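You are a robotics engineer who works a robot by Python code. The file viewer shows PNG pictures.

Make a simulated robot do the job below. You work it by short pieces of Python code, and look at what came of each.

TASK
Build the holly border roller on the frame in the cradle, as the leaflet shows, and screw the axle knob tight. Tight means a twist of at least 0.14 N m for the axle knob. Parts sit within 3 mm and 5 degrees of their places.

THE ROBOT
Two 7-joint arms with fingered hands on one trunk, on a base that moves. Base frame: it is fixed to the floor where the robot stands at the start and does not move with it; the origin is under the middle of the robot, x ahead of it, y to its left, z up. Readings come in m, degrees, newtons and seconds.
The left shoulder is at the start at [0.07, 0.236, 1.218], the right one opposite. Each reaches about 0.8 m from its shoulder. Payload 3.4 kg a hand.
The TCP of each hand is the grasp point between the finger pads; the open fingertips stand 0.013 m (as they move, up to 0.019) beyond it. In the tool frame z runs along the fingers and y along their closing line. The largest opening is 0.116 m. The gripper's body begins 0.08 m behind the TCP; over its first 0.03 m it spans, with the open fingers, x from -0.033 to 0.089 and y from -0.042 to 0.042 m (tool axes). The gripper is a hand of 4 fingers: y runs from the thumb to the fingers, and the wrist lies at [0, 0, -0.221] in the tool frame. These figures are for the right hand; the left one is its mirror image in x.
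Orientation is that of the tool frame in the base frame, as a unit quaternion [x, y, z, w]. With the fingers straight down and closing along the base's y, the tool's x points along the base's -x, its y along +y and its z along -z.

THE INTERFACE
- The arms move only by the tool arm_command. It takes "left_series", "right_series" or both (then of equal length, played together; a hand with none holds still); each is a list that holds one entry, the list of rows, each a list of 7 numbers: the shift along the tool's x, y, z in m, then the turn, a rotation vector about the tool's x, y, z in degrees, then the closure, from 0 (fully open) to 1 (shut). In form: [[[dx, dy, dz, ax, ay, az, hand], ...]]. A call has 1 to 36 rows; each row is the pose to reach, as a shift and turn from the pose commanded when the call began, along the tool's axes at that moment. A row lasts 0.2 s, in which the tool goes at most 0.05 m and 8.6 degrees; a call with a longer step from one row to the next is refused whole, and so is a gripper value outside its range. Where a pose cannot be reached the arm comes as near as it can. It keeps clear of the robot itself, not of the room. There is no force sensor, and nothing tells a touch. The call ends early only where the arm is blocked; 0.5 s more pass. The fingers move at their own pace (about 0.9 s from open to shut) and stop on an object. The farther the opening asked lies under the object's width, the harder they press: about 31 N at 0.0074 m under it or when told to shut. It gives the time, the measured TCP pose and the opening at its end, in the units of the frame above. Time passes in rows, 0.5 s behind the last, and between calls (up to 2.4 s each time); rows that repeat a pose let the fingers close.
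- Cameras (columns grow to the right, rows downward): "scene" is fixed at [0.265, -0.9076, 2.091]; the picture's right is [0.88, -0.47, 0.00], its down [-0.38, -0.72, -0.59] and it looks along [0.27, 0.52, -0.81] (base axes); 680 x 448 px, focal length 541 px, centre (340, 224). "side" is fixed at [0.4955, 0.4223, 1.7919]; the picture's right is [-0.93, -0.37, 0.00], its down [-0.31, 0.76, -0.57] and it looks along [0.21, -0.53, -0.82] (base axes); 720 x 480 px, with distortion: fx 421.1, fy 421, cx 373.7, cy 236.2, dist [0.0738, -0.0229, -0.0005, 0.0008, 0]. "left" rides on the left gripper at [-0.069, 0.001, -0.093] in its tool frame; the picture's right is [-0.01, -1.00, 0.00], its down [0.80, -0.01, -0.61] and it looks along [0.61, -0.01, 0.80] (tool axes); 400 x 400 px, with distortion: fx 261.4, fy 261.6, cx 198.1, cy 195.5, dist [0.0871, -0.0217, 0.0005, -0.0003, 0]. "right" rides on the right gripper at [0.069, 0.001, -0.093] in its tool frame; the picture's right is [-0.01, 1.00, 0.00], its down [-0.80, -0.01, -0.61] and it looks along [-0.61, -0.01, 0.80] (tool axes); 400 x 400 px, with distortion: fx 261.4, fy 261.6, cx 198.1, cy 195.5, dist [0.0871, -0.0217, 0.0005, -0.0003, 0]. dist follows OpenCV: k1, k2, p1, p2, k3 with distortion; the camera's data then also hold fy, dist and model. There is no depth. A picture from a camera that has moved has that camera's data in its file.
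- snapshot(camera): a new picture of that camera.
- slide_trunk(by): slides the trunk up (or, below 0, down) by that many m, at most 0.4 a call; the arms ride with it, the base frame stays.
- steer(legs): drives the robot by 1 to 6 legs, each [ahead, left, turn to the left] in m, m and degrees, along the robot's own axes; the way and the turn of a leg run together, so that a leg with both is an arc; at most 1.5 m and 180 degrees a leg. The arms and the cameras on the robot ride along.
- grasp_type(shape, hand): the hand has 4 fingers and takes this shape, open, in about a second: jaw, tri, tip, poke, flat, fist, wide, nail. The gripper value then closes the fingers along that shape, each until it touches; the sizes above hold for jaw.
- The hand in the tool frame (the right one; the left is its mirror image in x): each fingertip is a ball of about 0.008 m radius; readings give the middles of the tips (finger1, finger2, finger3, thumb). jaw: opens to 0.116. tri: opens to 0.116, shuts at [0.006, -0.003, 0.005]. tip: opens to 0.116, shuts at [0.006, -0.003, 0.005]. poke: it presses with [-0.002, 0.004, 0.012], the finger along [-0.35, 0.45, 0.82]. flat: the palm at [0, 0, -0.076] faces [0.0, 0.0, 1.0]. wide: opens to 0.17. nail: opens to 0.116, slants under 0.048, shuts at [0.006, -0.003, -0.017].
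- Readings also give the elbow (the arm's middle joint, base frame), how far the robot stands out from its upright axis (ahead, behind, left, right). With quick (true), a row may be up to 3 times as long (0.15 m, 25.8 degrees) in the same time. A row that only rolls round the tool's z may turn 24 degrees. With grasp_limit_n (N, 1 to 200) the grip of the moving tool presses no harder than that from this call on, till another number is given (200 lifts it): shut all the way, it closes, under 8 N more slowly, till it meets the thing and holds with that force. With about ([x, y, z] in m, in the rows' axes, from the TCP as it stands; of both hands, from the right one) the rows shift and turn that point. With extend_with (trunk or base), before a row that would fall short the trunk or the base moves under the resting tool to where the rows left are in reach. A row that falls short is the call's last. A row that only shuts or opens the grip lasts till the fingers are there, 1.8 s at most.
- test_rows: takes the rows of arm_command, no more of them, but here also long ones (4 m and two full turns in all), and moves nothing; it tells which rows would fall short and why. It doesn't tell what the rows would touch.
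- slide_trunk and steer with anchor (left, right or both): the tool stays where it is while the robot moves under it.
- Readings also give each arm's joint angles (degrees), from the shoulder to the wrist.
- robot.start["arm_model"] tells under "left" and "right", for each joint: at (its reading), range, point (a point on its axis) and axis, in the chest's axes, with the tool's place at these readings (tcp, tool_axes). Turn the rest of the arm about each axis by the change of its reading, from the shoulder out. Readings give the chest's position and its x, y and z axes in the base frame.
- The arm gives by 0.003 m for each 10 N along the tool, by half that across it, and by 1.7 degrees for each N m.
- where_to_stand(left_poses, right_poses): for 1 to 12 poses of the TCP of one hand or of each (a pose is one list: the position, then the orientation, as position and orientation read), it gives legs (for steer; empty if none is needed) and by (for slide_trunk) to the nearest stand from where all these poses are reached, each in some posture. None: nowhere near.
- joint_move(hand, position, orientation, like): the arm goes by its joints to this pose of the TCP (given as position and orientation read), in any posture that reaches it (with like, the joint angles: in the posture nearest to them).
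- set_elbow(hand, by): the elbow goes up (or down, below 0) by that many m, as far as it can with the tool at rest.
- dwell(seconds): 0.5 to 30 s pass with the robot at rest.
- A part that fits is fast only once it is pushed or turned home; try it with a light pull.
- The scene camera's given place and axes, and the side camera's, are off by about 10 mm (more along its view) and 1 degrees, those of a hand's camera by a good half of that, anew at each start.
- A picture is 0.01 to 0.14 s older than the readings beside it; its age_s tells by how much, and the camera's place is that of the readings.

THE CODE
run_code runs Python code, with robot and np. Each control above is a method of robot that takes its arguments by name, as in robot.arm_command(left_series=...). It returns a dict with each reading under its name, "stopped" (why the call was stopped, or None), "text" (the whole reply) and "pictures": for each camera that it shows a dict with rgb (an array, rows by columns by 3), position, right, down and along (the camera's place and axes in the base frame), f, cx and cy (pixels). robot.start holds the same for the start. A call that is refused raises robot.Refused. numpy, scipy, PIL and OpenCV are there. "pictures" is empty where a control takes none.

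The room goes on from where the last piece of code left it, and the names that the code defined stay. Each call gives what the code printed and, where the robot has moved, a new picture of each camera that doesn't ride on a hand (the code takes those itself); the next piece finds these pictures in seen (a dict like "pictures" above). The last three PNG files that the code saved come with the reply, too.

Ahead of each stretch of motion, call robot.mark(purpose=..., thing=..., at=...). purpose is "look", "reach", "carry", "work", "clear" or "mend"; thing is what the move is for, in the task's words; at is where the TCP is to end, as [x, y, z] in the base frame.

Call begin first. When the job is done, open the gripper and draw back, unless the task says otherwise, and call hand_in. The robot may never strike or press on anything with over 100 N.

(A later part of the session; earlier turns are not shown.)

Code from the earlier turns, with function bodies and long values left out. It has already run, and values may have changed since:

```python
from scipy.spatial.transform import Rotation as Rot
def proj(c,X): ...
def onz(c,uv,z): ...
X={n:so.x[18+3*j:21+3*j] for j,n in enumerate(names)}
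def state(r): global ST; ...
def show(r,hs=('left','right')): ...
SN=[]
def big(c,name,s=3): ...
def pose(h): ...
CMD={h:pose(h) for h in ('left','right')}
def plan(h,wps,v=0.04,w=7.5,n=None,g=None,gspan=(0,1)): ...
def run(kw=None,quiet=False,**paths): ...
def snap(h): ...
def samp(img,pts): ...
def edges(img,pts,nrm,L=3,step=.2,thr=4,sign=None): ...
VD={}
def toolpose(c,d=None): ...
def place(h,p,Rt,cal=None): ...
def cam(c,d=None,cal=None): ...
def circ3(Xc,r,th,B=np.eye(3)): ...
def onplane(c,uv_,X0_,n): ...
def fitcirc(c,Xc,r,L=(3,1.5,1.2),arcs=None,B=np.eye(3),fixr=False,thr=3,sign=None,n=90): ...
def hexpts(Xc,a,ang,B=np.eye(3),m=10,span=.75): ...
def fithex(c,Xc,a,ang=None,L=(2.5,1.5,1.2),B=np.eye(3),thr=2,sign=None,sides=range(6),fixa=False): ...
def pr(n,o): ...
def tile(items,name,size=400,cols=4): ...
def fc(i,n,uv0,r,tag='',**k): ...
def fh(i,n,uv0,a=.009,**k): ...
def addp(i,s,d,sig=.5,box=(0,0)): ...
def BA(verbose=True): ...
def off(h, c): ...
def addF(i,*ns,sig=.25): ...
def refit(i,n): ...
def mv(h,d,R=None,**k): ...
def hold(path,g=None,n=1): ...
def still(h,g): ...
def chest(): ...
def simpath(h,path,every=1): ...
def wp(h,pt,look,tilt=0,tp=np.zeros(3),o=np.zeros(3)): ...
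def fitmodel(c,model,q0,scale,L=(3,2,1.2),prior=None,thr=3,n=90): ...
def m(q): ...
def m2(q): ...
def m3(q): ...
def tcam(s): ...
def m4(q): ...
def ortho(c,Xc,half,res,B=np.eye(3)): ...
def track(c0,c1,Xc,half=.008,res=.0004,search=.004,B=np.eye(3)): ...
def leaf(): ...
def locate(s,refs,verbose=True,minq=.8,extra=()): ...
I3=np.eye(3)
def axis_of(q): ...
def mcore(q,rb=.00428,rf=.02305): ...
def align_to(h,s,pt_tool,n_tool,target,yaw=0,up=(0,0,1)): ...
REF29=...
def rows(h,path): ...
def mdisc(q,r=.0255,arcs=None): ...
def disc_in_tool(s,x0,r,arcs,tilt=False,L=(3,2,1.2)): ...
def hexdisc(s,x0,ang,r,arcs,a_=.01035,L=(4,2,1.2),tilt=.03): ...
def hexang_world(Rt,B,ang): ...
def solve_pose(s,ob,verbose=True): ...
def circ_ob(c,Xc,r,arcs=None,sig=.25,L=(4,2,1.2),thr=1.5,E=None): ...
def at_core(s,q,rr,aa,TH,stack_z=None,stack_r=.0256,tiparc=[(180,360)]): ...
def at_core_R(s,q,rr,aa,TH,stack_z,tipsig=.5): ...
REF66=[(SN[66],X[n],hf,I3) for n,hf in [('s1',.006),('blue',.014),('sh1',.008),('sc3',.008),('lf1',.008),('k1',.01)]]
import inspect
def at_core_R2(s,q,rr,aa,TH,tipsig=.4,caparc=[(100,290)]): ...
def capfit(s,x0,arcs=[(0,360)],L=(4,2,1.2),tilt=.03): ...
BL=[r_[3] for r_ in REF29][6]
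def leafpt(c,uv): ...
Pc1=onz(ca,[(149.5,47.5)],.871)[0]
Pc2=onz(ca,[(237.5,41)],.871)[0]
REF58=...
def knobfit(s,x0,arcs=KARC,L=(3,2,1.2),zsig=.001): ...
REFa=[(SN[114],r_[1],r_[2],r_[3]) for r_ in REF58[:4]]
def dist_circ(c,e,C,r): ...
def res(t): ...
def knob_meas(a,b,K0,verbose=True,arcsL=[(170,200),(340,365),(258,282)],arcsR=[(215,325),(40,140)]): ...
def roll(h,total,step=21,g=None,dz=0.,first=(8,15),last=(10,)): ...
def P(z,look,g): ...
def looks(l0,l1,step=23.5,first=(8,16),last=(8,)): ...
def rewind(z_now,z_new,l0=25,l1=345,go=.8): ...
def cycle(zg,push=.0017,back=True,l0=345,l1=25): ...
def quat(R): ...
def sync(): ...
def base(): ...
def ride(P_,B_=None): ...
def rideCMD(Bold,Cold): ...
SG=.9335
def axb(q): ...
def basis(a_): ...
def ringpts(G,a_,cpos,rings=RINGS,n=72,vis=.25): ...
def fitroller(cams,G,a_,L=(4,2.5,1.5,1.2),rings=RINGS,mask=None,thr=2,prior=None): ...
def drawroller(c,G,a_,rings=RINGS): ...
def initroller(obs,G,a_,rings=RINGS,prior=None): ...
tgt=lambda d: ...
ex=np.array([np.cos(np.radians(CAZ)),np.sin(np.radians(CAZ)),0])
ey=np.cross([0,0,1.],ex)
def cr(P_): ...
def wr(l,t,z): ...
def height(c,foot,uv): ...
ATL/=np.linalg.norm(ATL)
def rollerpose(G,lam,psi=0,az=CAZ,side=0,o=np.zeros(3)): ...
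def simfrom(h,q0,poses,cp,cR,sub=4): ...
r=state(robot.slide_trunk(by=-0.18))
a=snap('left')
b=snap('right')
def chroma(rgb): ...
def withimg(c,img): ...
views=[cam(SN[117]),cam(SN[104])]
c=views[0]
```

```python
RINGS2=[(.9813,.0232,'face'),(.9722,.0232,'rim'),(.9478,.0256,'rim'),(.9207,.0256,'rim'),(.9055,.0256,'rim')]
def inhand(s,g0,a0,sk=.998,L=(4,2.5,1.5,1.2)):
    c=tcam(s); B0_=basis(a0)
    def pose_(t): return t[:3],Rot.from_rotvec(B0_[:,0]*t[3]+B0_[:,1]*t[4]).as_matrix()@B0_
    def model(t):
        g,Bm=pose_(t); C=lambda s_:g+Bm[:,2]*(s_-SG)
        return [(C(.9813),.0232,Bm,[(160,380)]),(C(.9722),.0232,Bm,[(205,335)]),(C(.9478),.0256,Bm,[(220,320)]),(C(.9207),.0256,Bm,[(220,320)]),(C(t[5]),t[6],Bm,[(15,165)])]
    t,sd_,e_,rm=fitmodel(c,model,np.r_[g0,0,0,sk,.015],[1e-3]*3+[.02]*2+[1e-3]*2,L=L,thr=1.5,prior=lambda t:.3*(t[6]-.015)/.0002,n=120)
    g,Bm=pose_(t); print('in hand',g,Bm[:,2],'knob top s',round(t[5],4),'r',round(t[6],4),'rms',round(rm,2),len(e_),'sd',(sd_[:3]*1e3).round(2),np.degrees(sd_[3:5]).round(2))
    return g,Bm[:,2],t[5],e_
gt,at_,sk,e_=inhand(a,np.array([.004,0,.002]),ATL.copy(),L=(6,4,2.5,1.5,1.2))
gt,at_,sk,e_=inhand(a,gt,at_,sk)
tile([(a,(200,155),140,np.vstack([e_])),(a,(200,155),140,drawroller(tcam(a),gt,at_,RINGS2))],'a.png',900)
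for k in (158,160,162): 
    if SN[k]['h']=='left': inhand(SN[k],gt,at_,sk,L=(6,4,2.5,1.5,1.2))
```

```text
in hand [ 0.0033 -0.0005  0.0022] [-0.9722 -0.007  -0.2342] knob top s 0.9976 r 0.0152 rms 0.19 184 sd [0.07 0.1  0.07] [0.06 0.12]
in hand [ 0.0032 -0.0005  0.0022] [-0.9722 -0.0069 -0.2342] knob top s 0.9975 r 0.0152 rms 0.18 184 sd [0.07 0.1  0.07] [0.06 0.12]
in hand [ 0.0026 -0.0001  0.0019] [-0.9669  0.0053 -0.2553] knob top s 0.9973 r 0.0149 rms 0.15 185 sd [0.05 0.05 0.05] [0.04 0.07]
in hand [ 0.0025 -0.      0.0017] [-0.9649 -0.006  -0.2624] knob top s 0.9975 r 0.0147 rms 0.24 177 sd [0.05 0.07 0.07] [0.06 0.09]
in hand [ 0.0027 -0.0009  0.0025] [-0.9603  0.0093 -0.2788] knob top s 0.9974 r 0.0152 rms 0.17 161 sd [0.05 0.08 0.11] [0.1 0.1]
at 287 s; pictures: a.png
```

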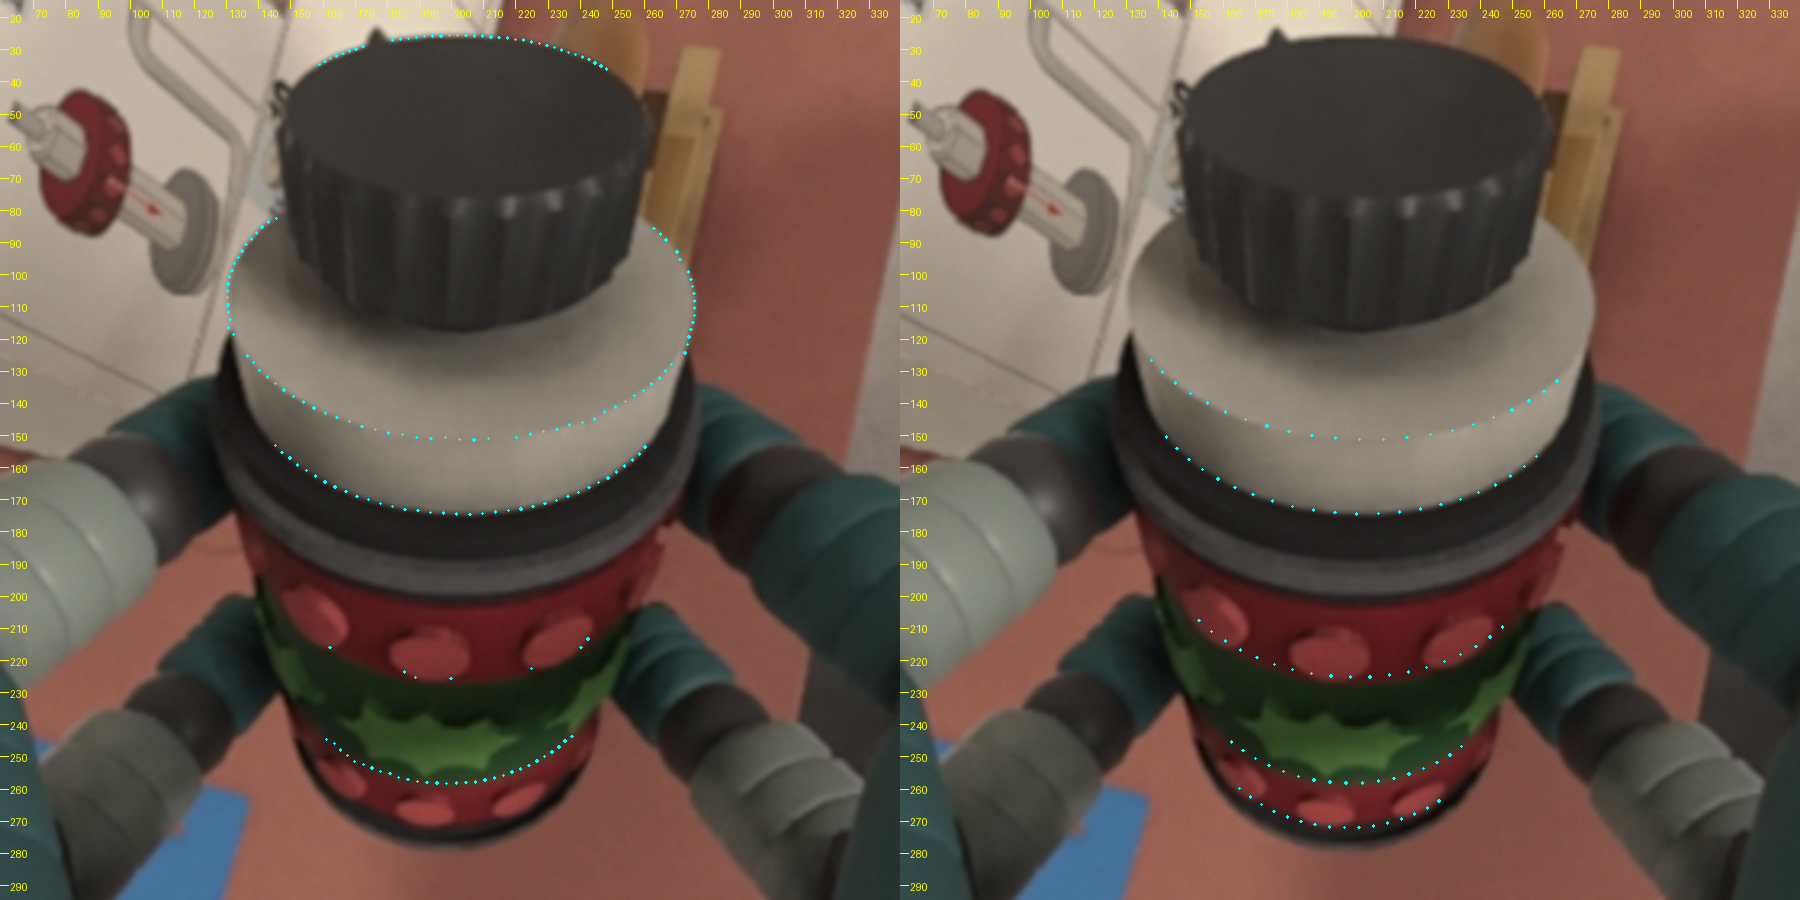

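```python
GTL=gt.copy(); ATL=at_.copy()
VD[b['id']]=np.zeros(6); cb=cam(b); E=[]
ob=[circ_ob(cb,X['s2'],.0037,sig=.5,E=E,L=(2.5,1.5,1.2)),circ_ob(cb,X['blue'],.0256,[(200,340)],sig=.5,E=E,L=(2,1.2))]
locate(b,[r_ for r_ in REF29 if r_[1][1]<-.1],extra=[(o[0],o[1],1) for o in ob]); cb=cam(b)
pl=np.array([wr(.2,.035,.871),wr(.2,-.035,.871),wr(.163,.025,.871),wr(.163,-.025,.871),wr(.163,.025,.9345),wr(.163,-.025,.9345),wr(.163,.014,.9345),wr(.163,-.014,.9345),wr(.163,.014,.92),wr(.163,-.014,.92),wr(.133,.014,.9345),wr(.133,-.014,.9345),wr(-.009,.012,.877),wr(-.009,-.012,.877)])
VD[a['id']]=np.zeros(6); ca=cam(a); EL=[]
obl=[circ_ob(ca,X['blue'],.0256,[(190,350)],sig=.3,E=EL,L=(4,2,1.2))]
solve_pose(a,obl); ca=cam(a); p,Rt=toolpose(a); G=p+Rt@GTL; a_=Rt@ATL
print('drum',cr(G),'axis l,t',np.degrees(a_@ex),np.degrees(a_@ey))
def framepts(G,a_,yaw):
    hh=ex-a_*(a_@ex); hh/=np.linalg.norm(hh); hh=Rot.from_rotvec(a_*np.radians(yaw)).as_matrix()@hh; tt=np.cross(a_,hh)
    F=lambda l,t,s_:G+hh*l+tt*t+a_*(s_-SG)
    return F
F=framepts(G,a_,2.5); th=np.linspace(0,2*np.pi,24,endpoint=False)
hp=np.array([F(l,r_*np.cos(t),.9335+r_*np.sin(t)) for l,r_ in((.2,.009),(.19,.0125),(.079,.0065)) for t in th])
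tile([(b,(198,240),70,np.vstack(E+[proj(cb,pl)])),(b,(198,325),60,proj(cb,np.vstack([hp,[G]])))],'a.png',900)
tile([(a,(245,55),55,proj(ca,np.vstack([pl,hp])))],'b.png',700)
```

```text
r 0.00225 rms 0.15 shift [0.4 1.1 0. ]
  r 0.02263 rms 0.23 shift [-0.6  5.3  0. ]
locate 2 of 8 [-0.45 -0.11 -0.52] [-0.05  0.   -0.01] res [[0.1, 0.03], [-0.09, -0.19]]
  r 0.02562 rms 0.06 shift [0.4 0.  0. ]
pose fix [-0.31 -0.03 -0.  ] [-0.    0.01  0.01] res [[0.04, 0.01]]
drum [[ -35.3   -3.9 1069.2]] axis l,t 29.00915218869934 -0.06651978052537753
at 287 s; pictures: a.png, b.png
```

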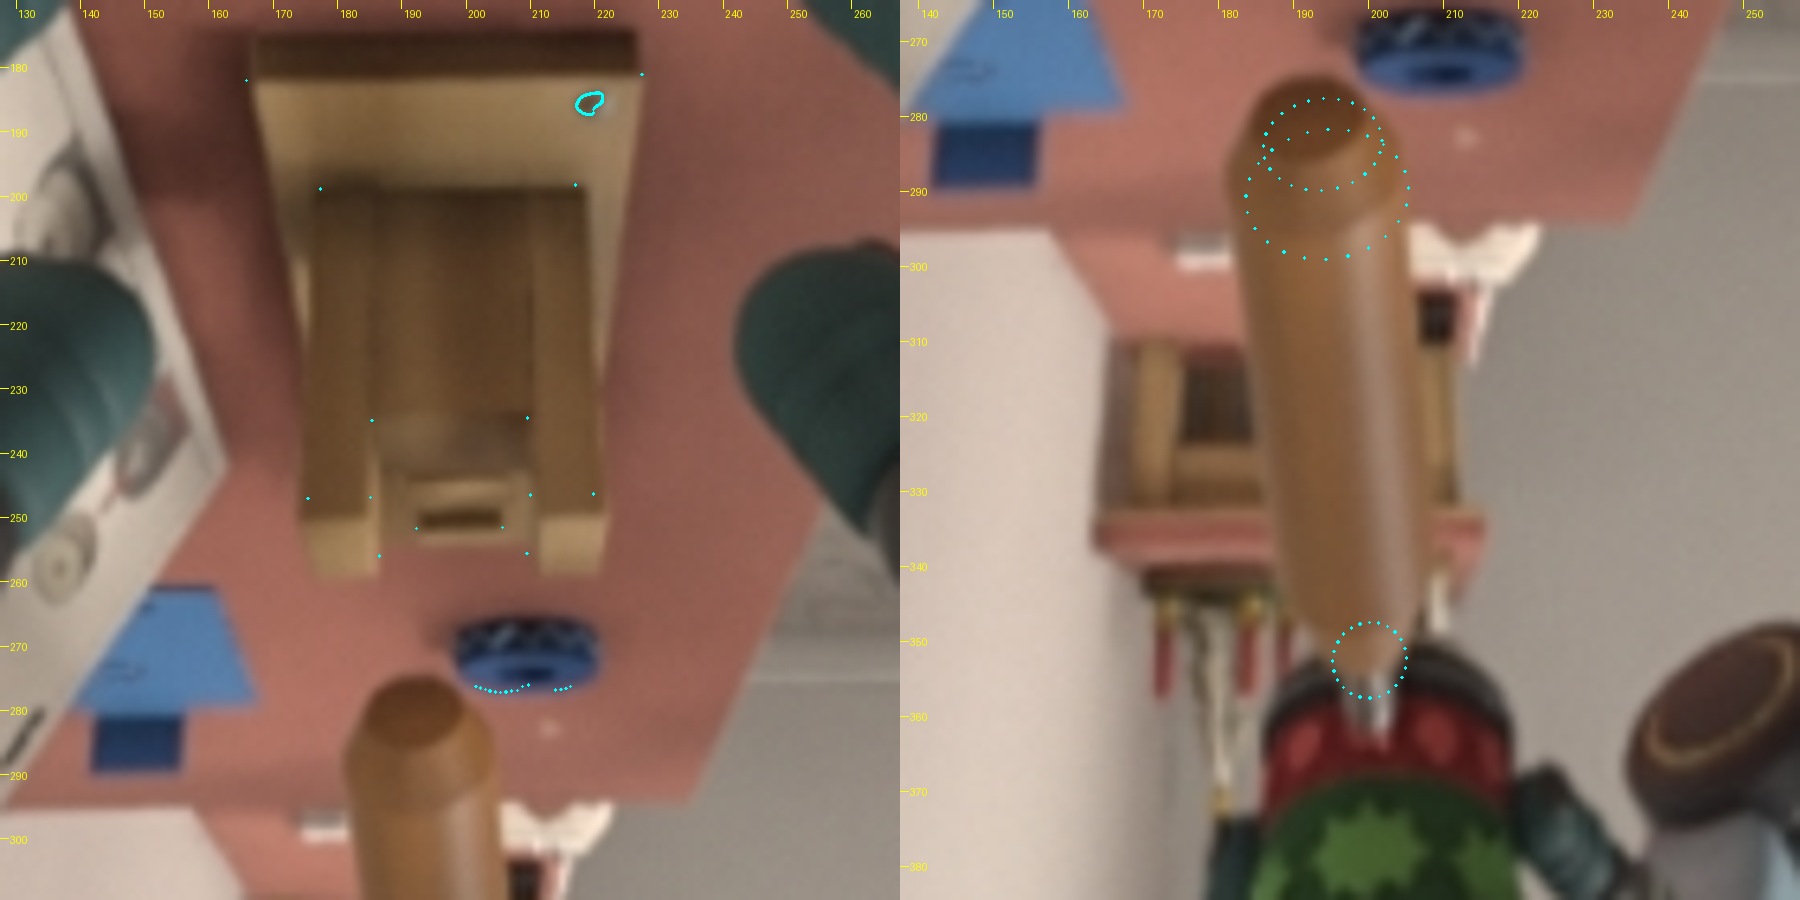

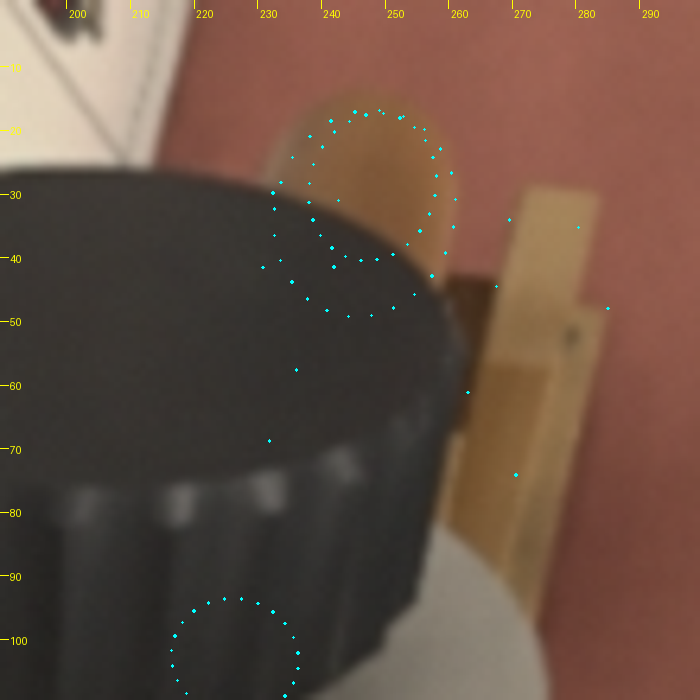

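```python
oL=off('left',a); print(oL)
# present bearing of the hand about the axle, in the new in-hand model
def psi_of(R,lam):
    R0_=rollerpose([0,0,0],lam,0)[1]; a_=R0_@ATL; return np.degrees(Rot.from_matrix(R@R0_.T).as_rotvec()@a_)
PSI=psi_of(Rt,29)-3.1; print(PSI)
dRo=Rt@a['cmd'][1].T   # true against commanded turn
def rp(l,t,z,lam,psi=None,side=0):
    p_,R_=rollerpose(wr(l,t,z),lam,PSI if psi is None else psi,side=side); return (p_-oL,dRo.T@R_)
pth=plan('left',[rp(-.014,0,1.033,20),rp(-.002,0,.992,12)],v=.012,w=2.5)
full=pth+[rp(0,0,.96,6)+(1.,),rp(0,0,.9335,0)+(1.,)]
t=robot.test_rows(left_series=[rows('left',full)])['text']; print(len(pth),t); simpath('left',full,3)
if t.startswith('every'):
    r=run(left=pth); a=snap('left'); b=snap('right'); print(a['id'],b['id']); big(a,'a.png',2.5); tile([(b,(198,275),75,None)],'b.png',1000)
```

```text
[-0.0039  0.0074 -0.0009]
11.751018788308048
9 every row is in reach
left fingertips at the last pose, as now bent (base frame): [[0.696, -0.136, 0.954], [0.695, -0.127, 0.917], [0.637, -0.146, 0.918], [0.64, -0.155, 0.955]]
0 [ 93.  64. -57. 121. -72.  71. -95.] 0.0 elbow [0.477 0.269 1.059] wrist [0.591 0.035 1.217]
3 [ 88.  68. -60. 124. -71.  59. -99.] 0.0 elbow [0.463 0.28  1.045] wrist [0.602 0.04  1.173]
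6 [  82.   72.  -64.  128.  -71.   45. -104.] 0.0 elbow [0.447 0.29  1.033] wrist [0.604 0.044 1.121]
9 [  72.   77.  -71.  131.  -65.   26. -119.] 0.0 elbow [0.426 0.3   1.017] wrist [0.603 0.053 1.038]
10 [  63.   78.  -71.  130.  -49.   18. -142.] 0.0 elbow [0.419 0.302 1.005] wrist [0.603 0.06  0.989]
left rows 9 err mm [-3.4  7.4 -0.6] deg [0.24 0.21 0.09]
t 289.3 stopped None base [0.2139, -0.1754, -6.6] chest [0.2165, -0.1756, 1.0355]
left [0.665, -0.1367, 0.9962] [0.506, 0.677, -0.302, 0.44] 0.0447 [71.5, 75.5, -58.9, 130.9, -70.7, 39.4, -107.8] elbow [0.4331, 0.2982, 1.0215]
172 173
at 289 s; pictures: scene, side, a.png, b.png
```

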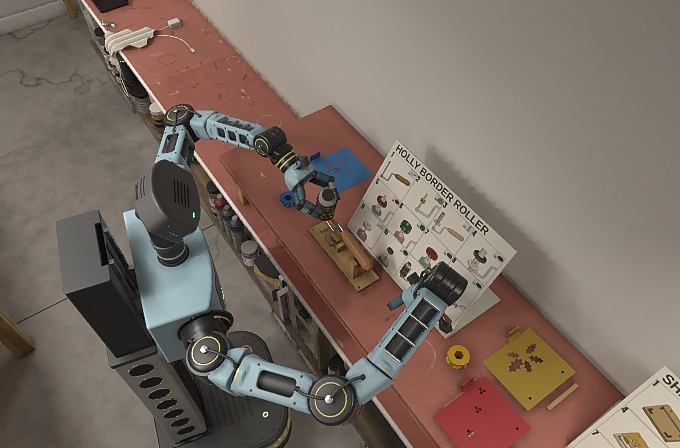

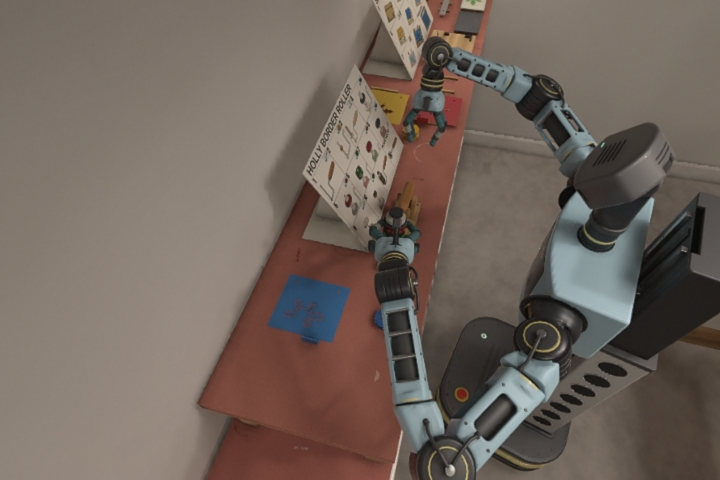

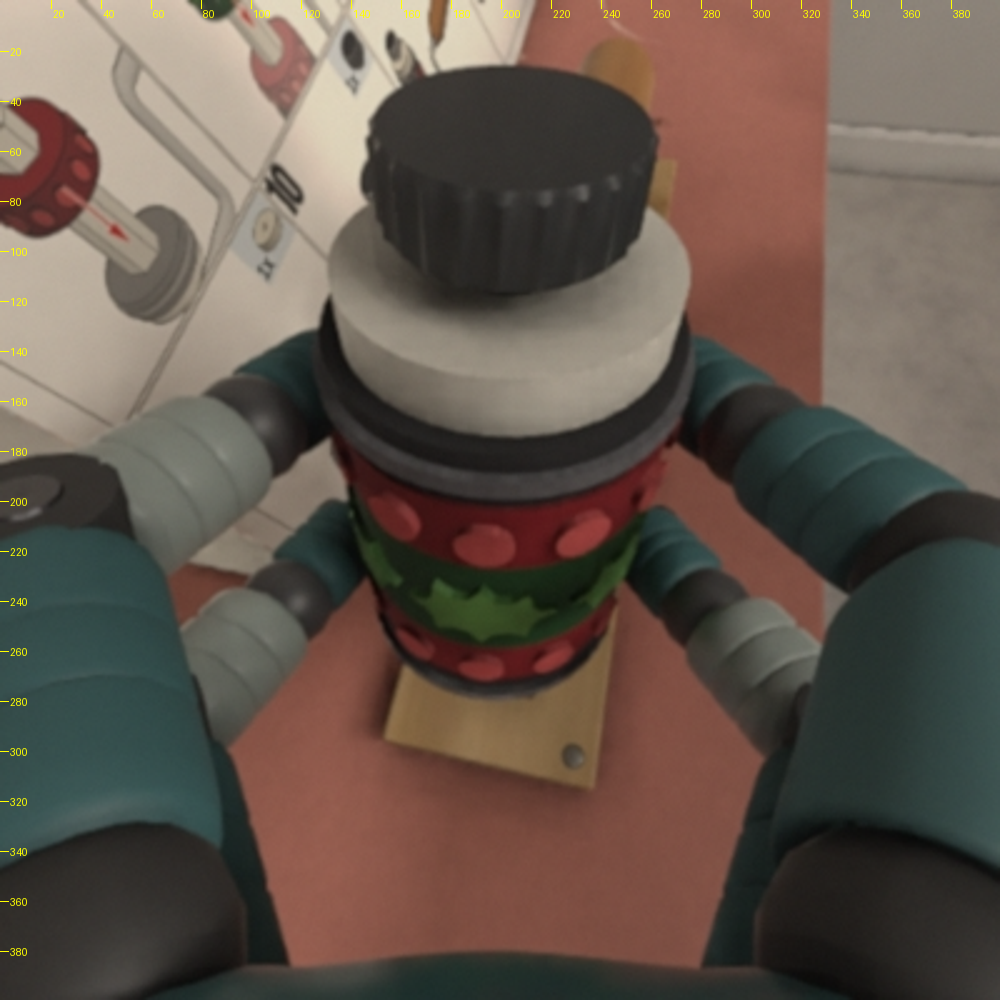

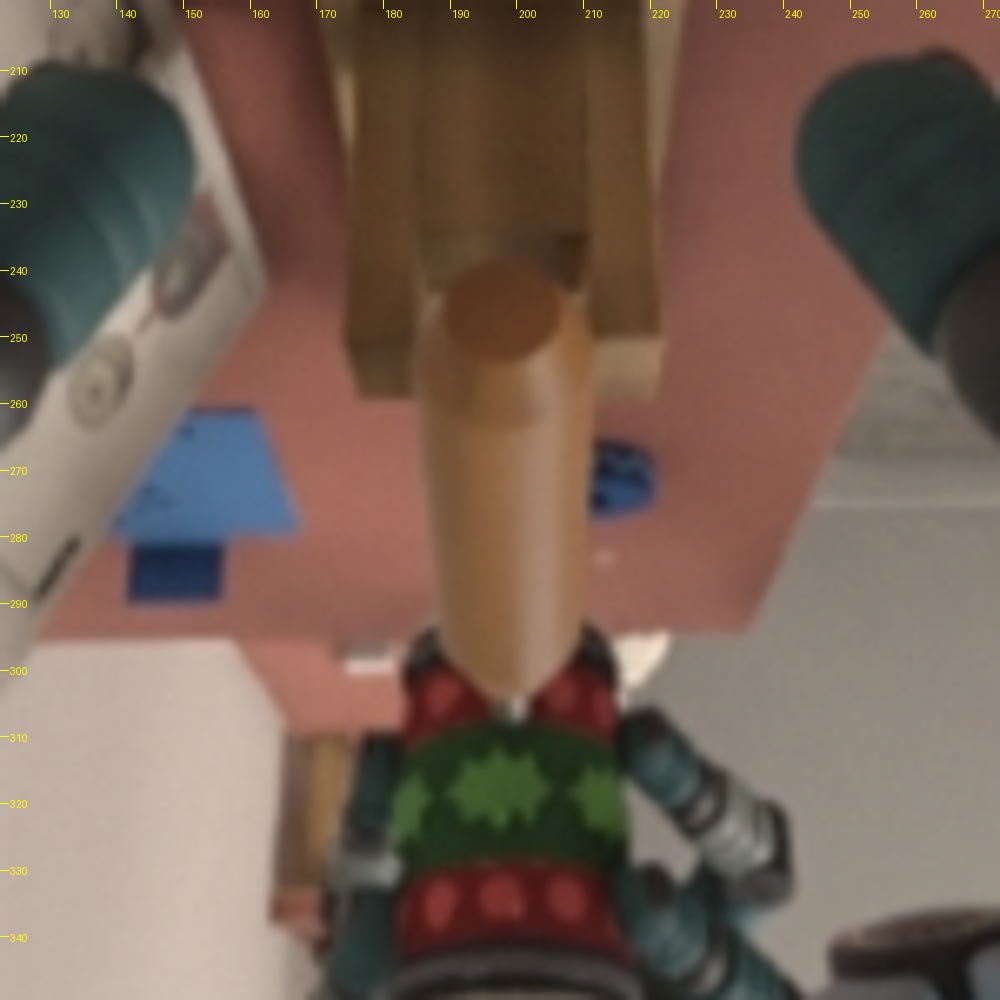

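```python
def seatmeas(a,b):
    global GTL,ATL
    g,at2,sk_,e_=inhand(a,GTL,ATL,sk); GTL,ATL=g,at2
    VD[a['id']]=np.zeros(6); ca=cam(a); E=[]
    ob=circ_ob(ca,X['s1'],.0037,E=E,L=(3,1.5,1.2))
    locate(a,REF58[2:4]+REFa[2:4],extra=[(ob[0],ob[1],1)]); ca=cam(a); p,Rt=toolpose(a); G=p+Rt@GTL; a_=Rt@ATL
    print('drum',cr(G),'axle foot',cr(G+a_*(.875-SG)),'lean l,t',np.degrees(np.arcsin(a_@ex)).round(2),np.degrees(np.arcsin(a_@ey)).round(2))
    return G,a_,np.vstack(E+[proj(ca,np.array([Pc1,Pc2,X['s1']]))])
G,a_,pts=seatmeas(a,b); print(cr(Pc1),cr(Pc2),off('left',a))
tile([(a,(195,285),55,pts)],'a.png',800)
```

```text
in hand [ 0.0032 -0.0006  0.0021] [-0.9726 -0.0067 -0.2324] knob top s 0.9975 r 0.0151 rms 0.17 190 sd [0.06 0.08 0.06] [0.05 0.1 ]
  r 0.00384 rms 0.06 shift [-1.3  0.3  0. ]
locate 4 of 4 [ 1.55  0.35 -0.17] [ 0.   -0.01  0.01] res [[0.54, -0.82], [-0.16, 0.03], [0.01, 0.17], [-0.19, 0.09]]
drum [[ -2.1   1.7 991.7]] axle foot [[-14.6   1.7 934.5]] lean l,t 12.28 0.0
[[-40. -34. 871.]] [[-40.6  34.4 871. ]] [-0.0022  0.0076 -0.0013]
at 289 s; pictures: a.png
```

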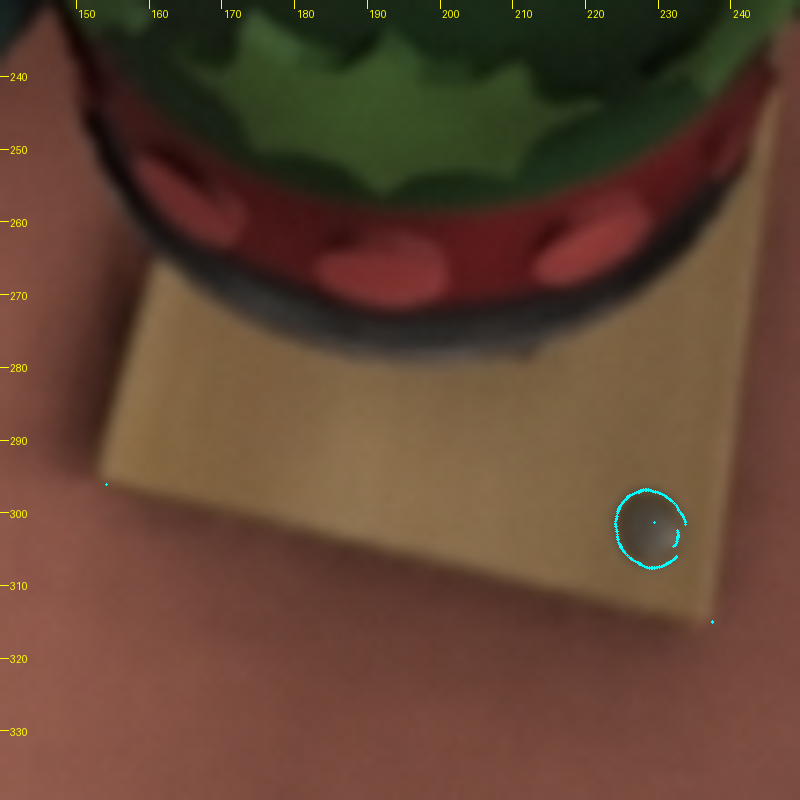

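```python
p,Rt=toolpose(a); oL=off('left',a); dRo=Rt@a['cmd'][1].T; PSI=psi_of(Rt,12.28)+.45; print(PSI)
pth=plan('left',[rp(-.001,0,.972,8.5),rp(.0015,0,.952,5)],v=.008,w=2)
r=run(left=pth); a=snap('left'); b=snap('right'); print(a['id'],b['id'])
G,a_,pts=seatmeas(a,b)
tile([(a,(195,295),60,pts),(b,(198,265),60,None)],'a.png',900)
```

```text
12.101301337585406
left rows 6 err mm [-1.7  8.1 -0.5] deg [0.24 0.38 0.22]
t 291.2 stopped None base [0.2139, -0.1754, -6.6] chest [0.2165, -0.1756, 1.0355]
left [0.6654, -0.1393, 0.9565] [0.476, 0.657, -0.339, 0.477] 0.0447 [60.7, 78.8, -61.3, 132.8, -65.4, 25.2, -121.0] elbow [0.4131, 0.3039, 1.0076]
174 175
in hand [ 0.0034 -0.0004  0.0022] [-0.9731 -0.0109 -0.23  ] knob top s 0.9977 r 0.015 rms 0.16 178 sd [0.06 0.08 0.07] [0.06 0.1 ]
  r 0.00381 rms 0.06 shift [ 0.2 -0.5  0. ]
locate 4 of 4 [0.06 1.07 0.09] [ 0.01 -0.   -0.03] res [[0.62, -0.76], [-0.16, 0.23], [0.01, -0.14], [-0.14, 0.34]]
drum [[  0.6   0.1 951.8]] axle foot [[ -4.8   0.1 893.5]] lean l,t 5.25 0.06
at 291 s; pictures: scene, side, a.png
```

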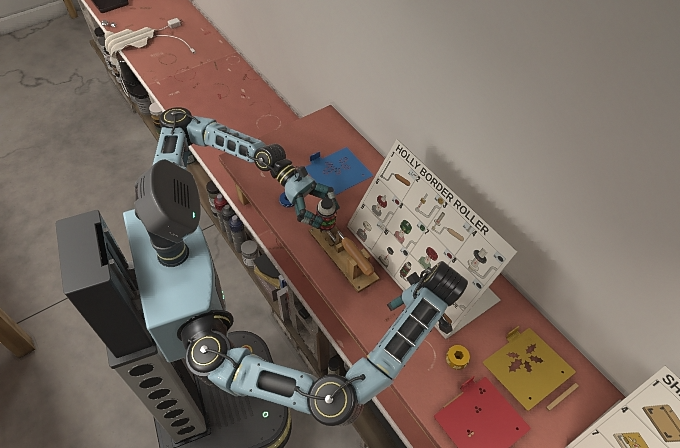

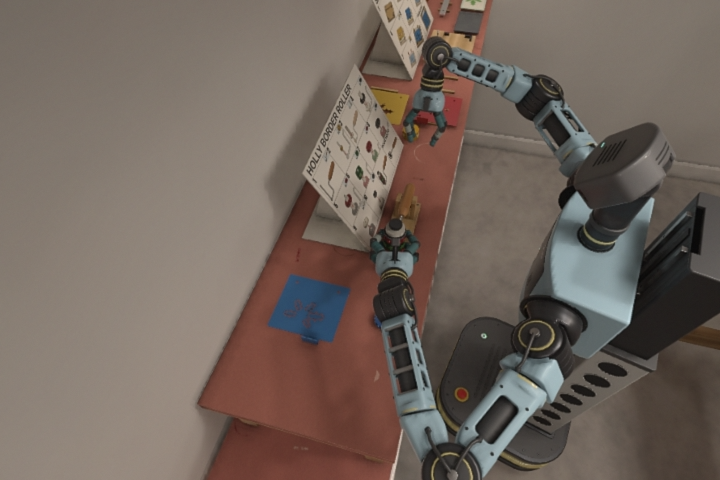

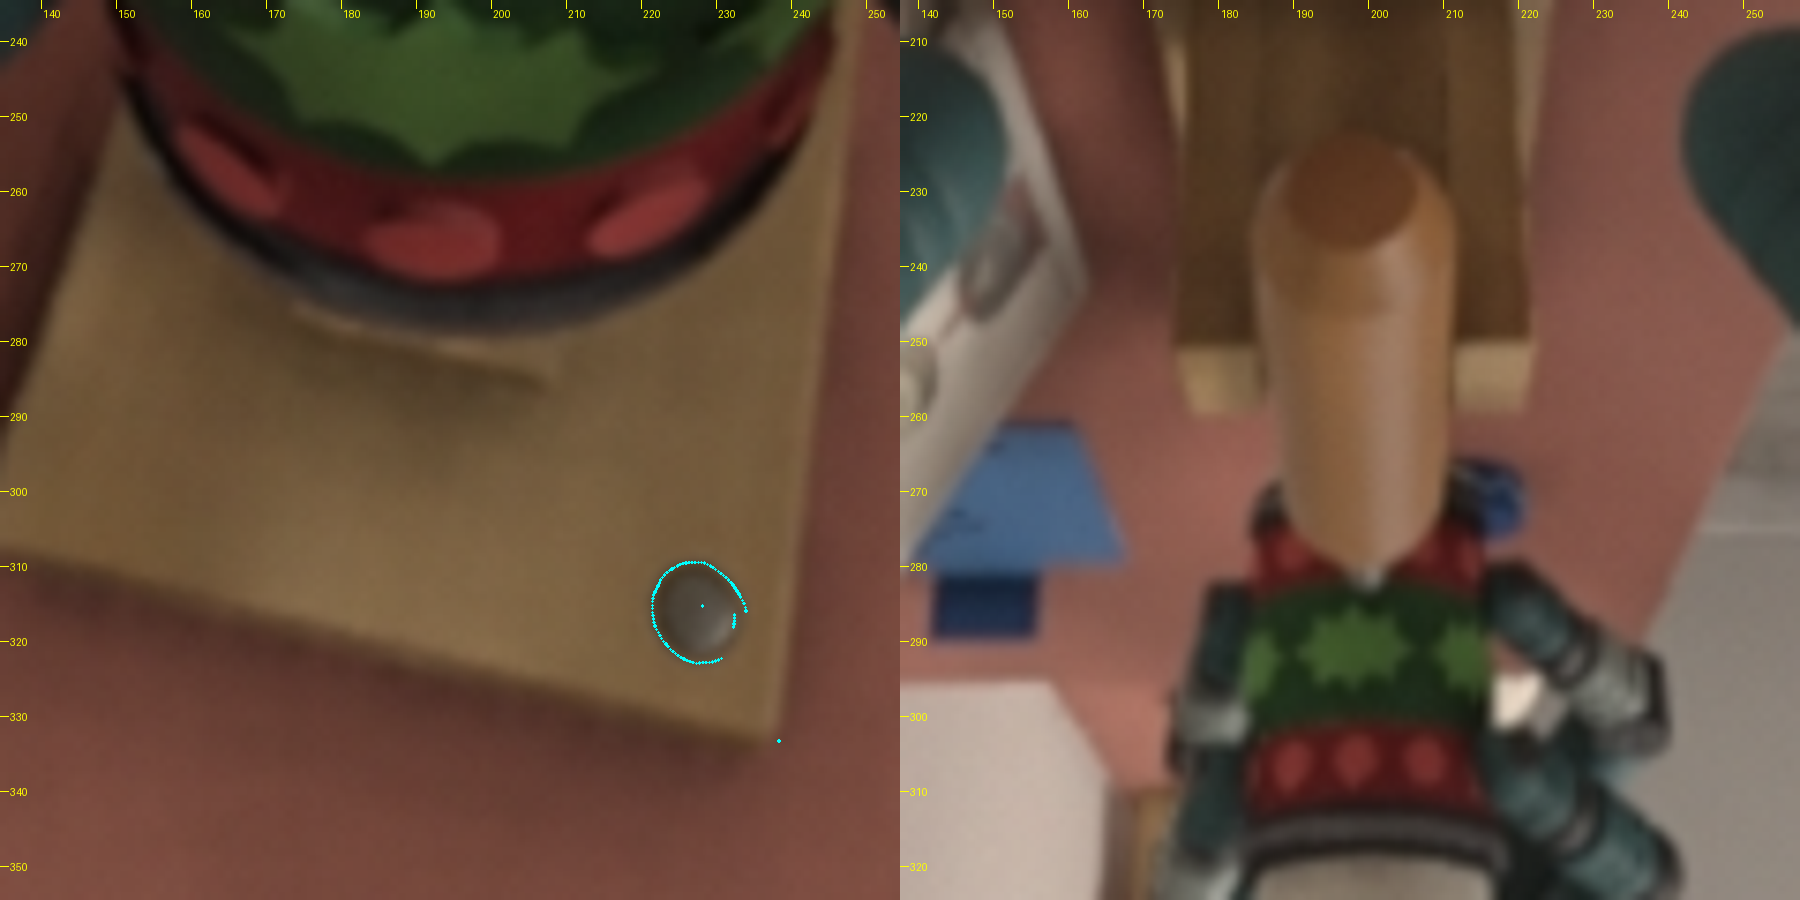

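```python
p,Rt=toolpose(a); oL=off('left',a); dRo=Rt@a['cmd'][1].T; PSI=psi_of(Rt,5.25)
pth=[rp(l,0,z,lam)+(1.,) for l,z,lam in ((.001,.949,4.2),(.0015,.9445,2.6),(.0012,.9405,1.2),(.0006,.9372,.4),(.0002,.935,0),(0,.9333,0))]
t=robot.test_rows(left_series=[rows('left',pth)])['text']; print(t)
if t.startswith('every'):
    r=run(left=pth); a=snap('left'); b=snap('right'); print(a['id'],b['id'])
    G,a_,pts=seatmeas(a,b); print(off('left',a)-oL)
    tile([(a,(195,295),70,pts),(b,(198,270),70,None)],'a.png',900)
```

```text
every row is in reach
left fingertips at the last pose, as now bent (base frame): [[0.694, -0.137, 0.954], [0.693, -0.129, 0.917], [0.635, -0.148, 0.918], [0.638, -0.156, 0.955]]
left rows 6 err mm [-3.3  7.5  3.4] deg [0.21 0.17 0.24]
t 293.1 stopped None base [0.2139, -0.1754, -6.6] chest [0.2157, -0.1764, 1.0353]
left [0.6635, -0.139, 0.9418] [0.456, 0.637, -0.365, 0.503] 0.0412 [50.9, 79.4, -58.5, 132.0, -50.8, 18.7, -140.3] elbow [0.4065, 0.3045, 1.0011]
176 177
in hand [ 0.0044 -0.0013  0.003 ] [-0.9749  0.0054 -0.2227] knob top s 0.998 r 0.015 rms 0.3 127 sd [0.07 0.08 0.07] [0.06 0.11]
  r 0.00376 rms 0.05 shift [-0.9  0.6  0. ]
locate 5 of 4 [ 1.02 -0.54 -1.25] [-0.01 -0.02 -0.11] res [[0.56, -0.77], [-0.36, 0.39], [0.16, -0.03], [-0.35, 0.52], [0.04, -0.3]]
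drum [[  1.4  -0.8 934.9]] axle foot [[  1.3  -1.5 876.4]] lean l,t 0.11 0.7
[ 0.0001 -0.0007  0.0028]
at 293 s; pictures: scene, side, a.png
```

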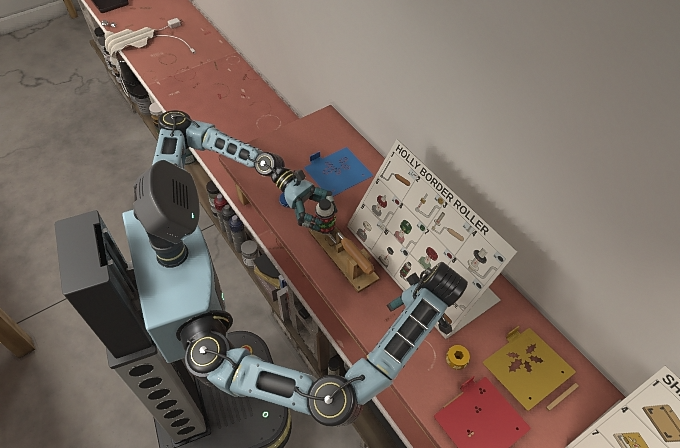

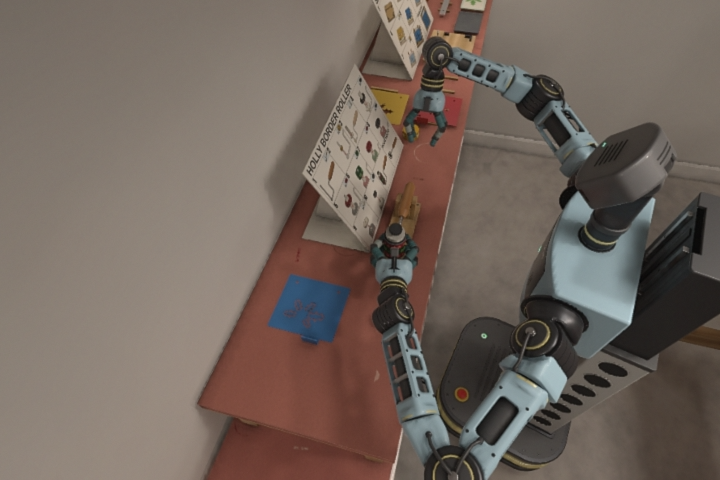

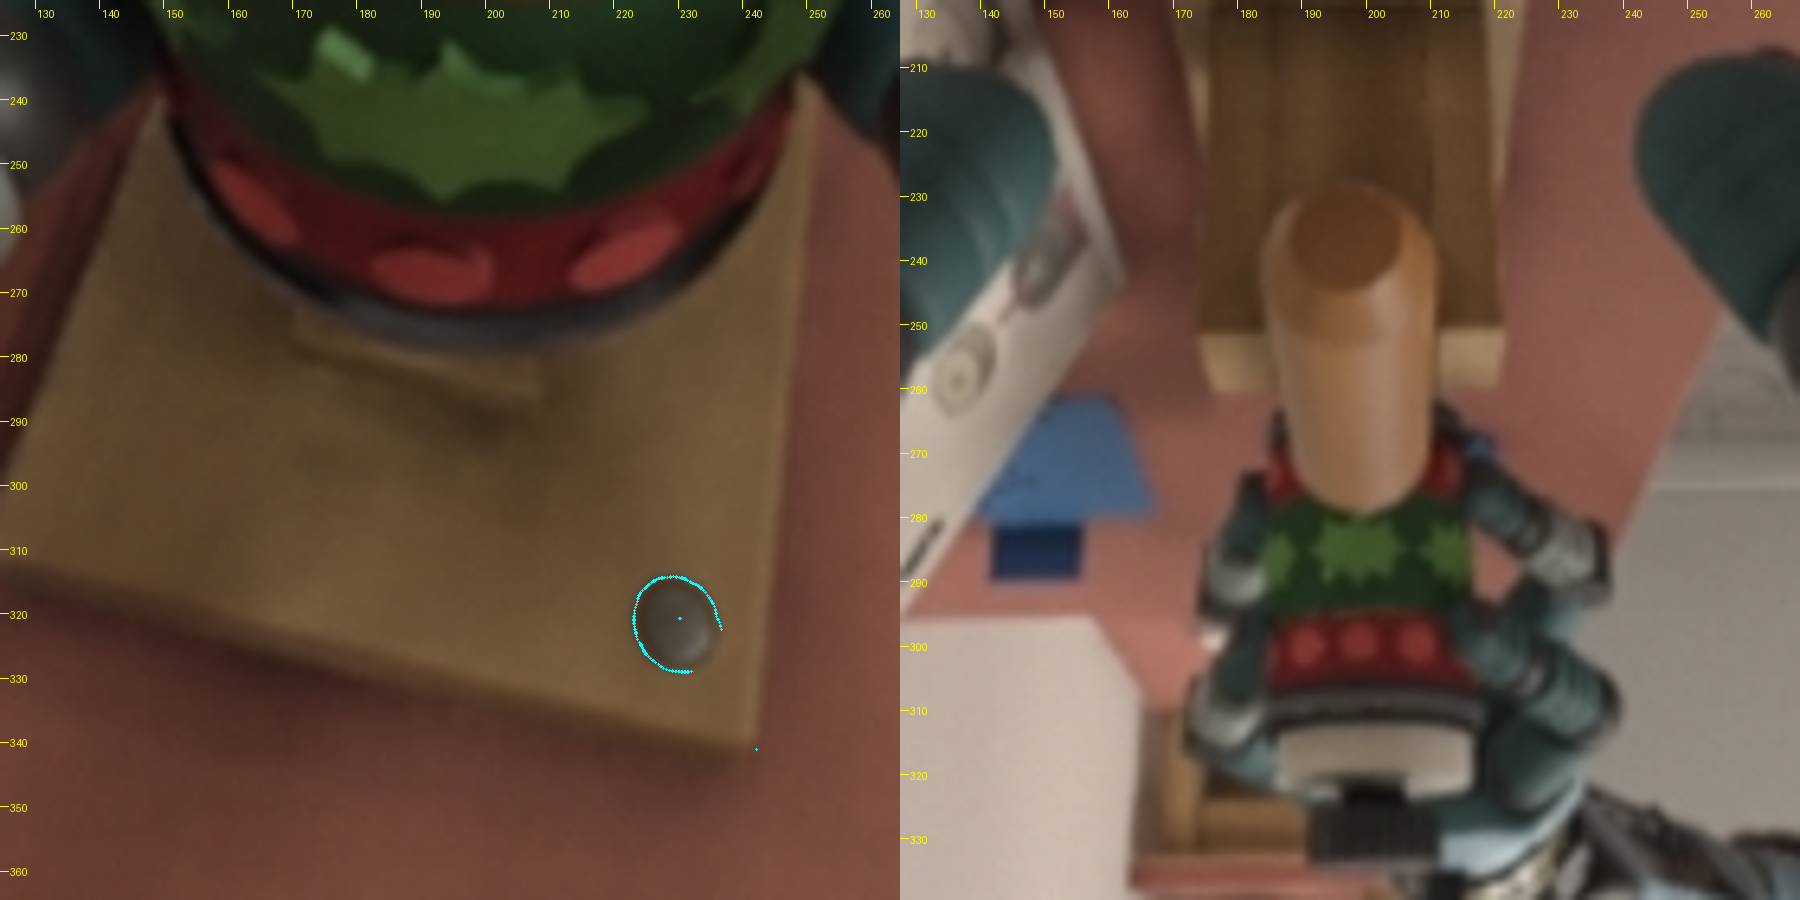

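```python
print(r['left_fingertips'])
g,at2,sk_,e_=inhand(a,np.array([.003,-.001,.002]),np.array([-.972,0,-.234]),sk,L=(7,5,3,2,1.2))
g,at2,sk_,e_=inhand(a,g,at2,sk_)
p,Rt=toolpose(a); G=p+Rt@g; a_=Rt@at2; print('drum',cr(G),'foot',cr(G+a_*(.875-SG)),np.degrees(a_@ex),np.degrees(a_@ey))
# right camera: fix it on the cradle as seen in picture 171, then the rings' heights
s171=SN[171]
REF171=[(s171,wr(.2,.035,.871),.008,I3),(s171,wr(.2,-.035,.871),.008,I3),(s171,onz(cam(s171),[(207,98)],.859)[0],.016,I3),(s171,leafpt(cam(s171),(52,103)),.016,BL),(s171,leafpt(cam(s171),(88,236)),.02,BL),(s171,leafpt(cam(s171),(137,256)),.025,BL)]
locate(b,REF171); cb=cam(b)
for s0,r_,img in ((.9813,.0232,None),(.9722,.0232,None),(.9478,.0256,1),(.9628,.0256,1)):
    c=withimg(cb,chroma(cb['rgb'])) if img else cb
    q_,sd_,e2,rm=fitmodel(c,lambda t:[(np.r_[X['ctop'][:2],t[0]],r_,I3,[(20,160)])],[s0+.001],[1e-3],L=(2.5,1.5,1.2),thr=1.5,n=180); print(s0,q_,rm,len(e2))
P0=np.vstack([proj(cb,circ3(np.r_[X['ctop'][:2],s_],r_,np.radians(np.linspace(-170,5,25)),I3)) for s_,r_ in ((.9813,.0232),(.9722,.0232),(.9478,.0256),(.9975,.015))])
tile([(a,(200,155),140,e_),(b,(200,310),32,P0)],'a.png',900)
```

```text
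[[-0.0188, 0.0252, 0.0039], [0.0193, 0.0269, 0.0046], [0.0194, -0.0278, 0.0042], [-0.0182, -0.0275, 0.0035]]
in hand [-0.0002 -0.0032  0.0005] [-0.9611  0.055  -0.2698] knob top s 0.9947 r 0.0147 rms 0.39 117 sd [0.06 0.09 0.07] [0.07 0.12]
in hand [-0.0001 -0.0033  0.0008] [-0.96    0.0509 -0.2745] knob top s 0.9945 r 0.0149 rms 0.36 118 sd [0.08 0.12 0.09] [0.1  0.15]
drum [[  0.8  -2.8 939.8]] foot [[  4.3  -5.5 881.5]] -3.4610161917248217 2.6023298392092897
locate 6 of 6 [-0.54  0.7  -0.38] [-0.02  0.01  0.02] res [[-0.03, -0.09], [-0.13, 0.07], [0.03, 0.04], [-0.01, -0.0], [0.03, 0.06], [0.22, -0.15]]
0.9813 [0.9795] 0.10716953004114138 24
0.9722 [0.9726] 0.08285468155398715 26
Traceback (most recent call last):
  File "code158", line 11, in <module>
    q_,sd_,e2,rm=fitmodel(c,lambda t:[(np.r_[X['ctop'][:2],t[0]],r_,I3,[(20,160)])],[s0+.001],[1e-3],L=(2.5,1.5,1.2),thr=1.5,n=180); print(s0,q_,rm,len(e2))
                 ~~~~~~~~^^^^^^^^^^^^^^^^^^^^^^^^^^^^^^^^^^^^^^^^^^^^^^^^^^^^^^^^^^^^^^^^^^^^^^^^^^^^^^^^^^^^^^^^^^^^^^^^^^^^^^^^^^
  File "code28", line 19, in fitmodel
    s=least_squares(f,q,loss='cauchy',f_scale=.3,x_scale=scale); q=s.x
  File "code28", line 18, in f
    return np.concatenate(o)
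           ~~~~~~~~~~~~~~^^^
ValueError: need at least one array to concatenate
at 293 s; pictures: none, as the robot has not moved
```

```python
P0=np.vstack([proj(cb,circ3(np.r_[X['ctop'][:2],s_],r_,np.radians(np.linspace(-170,5,17)),I3)) for s_,r_ in ((.9813,.0232),(.9722,.0232),(.9478,.0256),(.9207,.0256),(.9975,.015))])
tile([(a,(200,155),140,drawroller(tcam(a),np.array([.0034,-.0004,.0022]),np.array([-.9731,-.0109,-.23]),RINGS2)),(b,(200,305),35,P0)],'a.png',900)
big(a,'b.png',2.5)
```

```text
at 293 s; pictures: a.png, b.png
```

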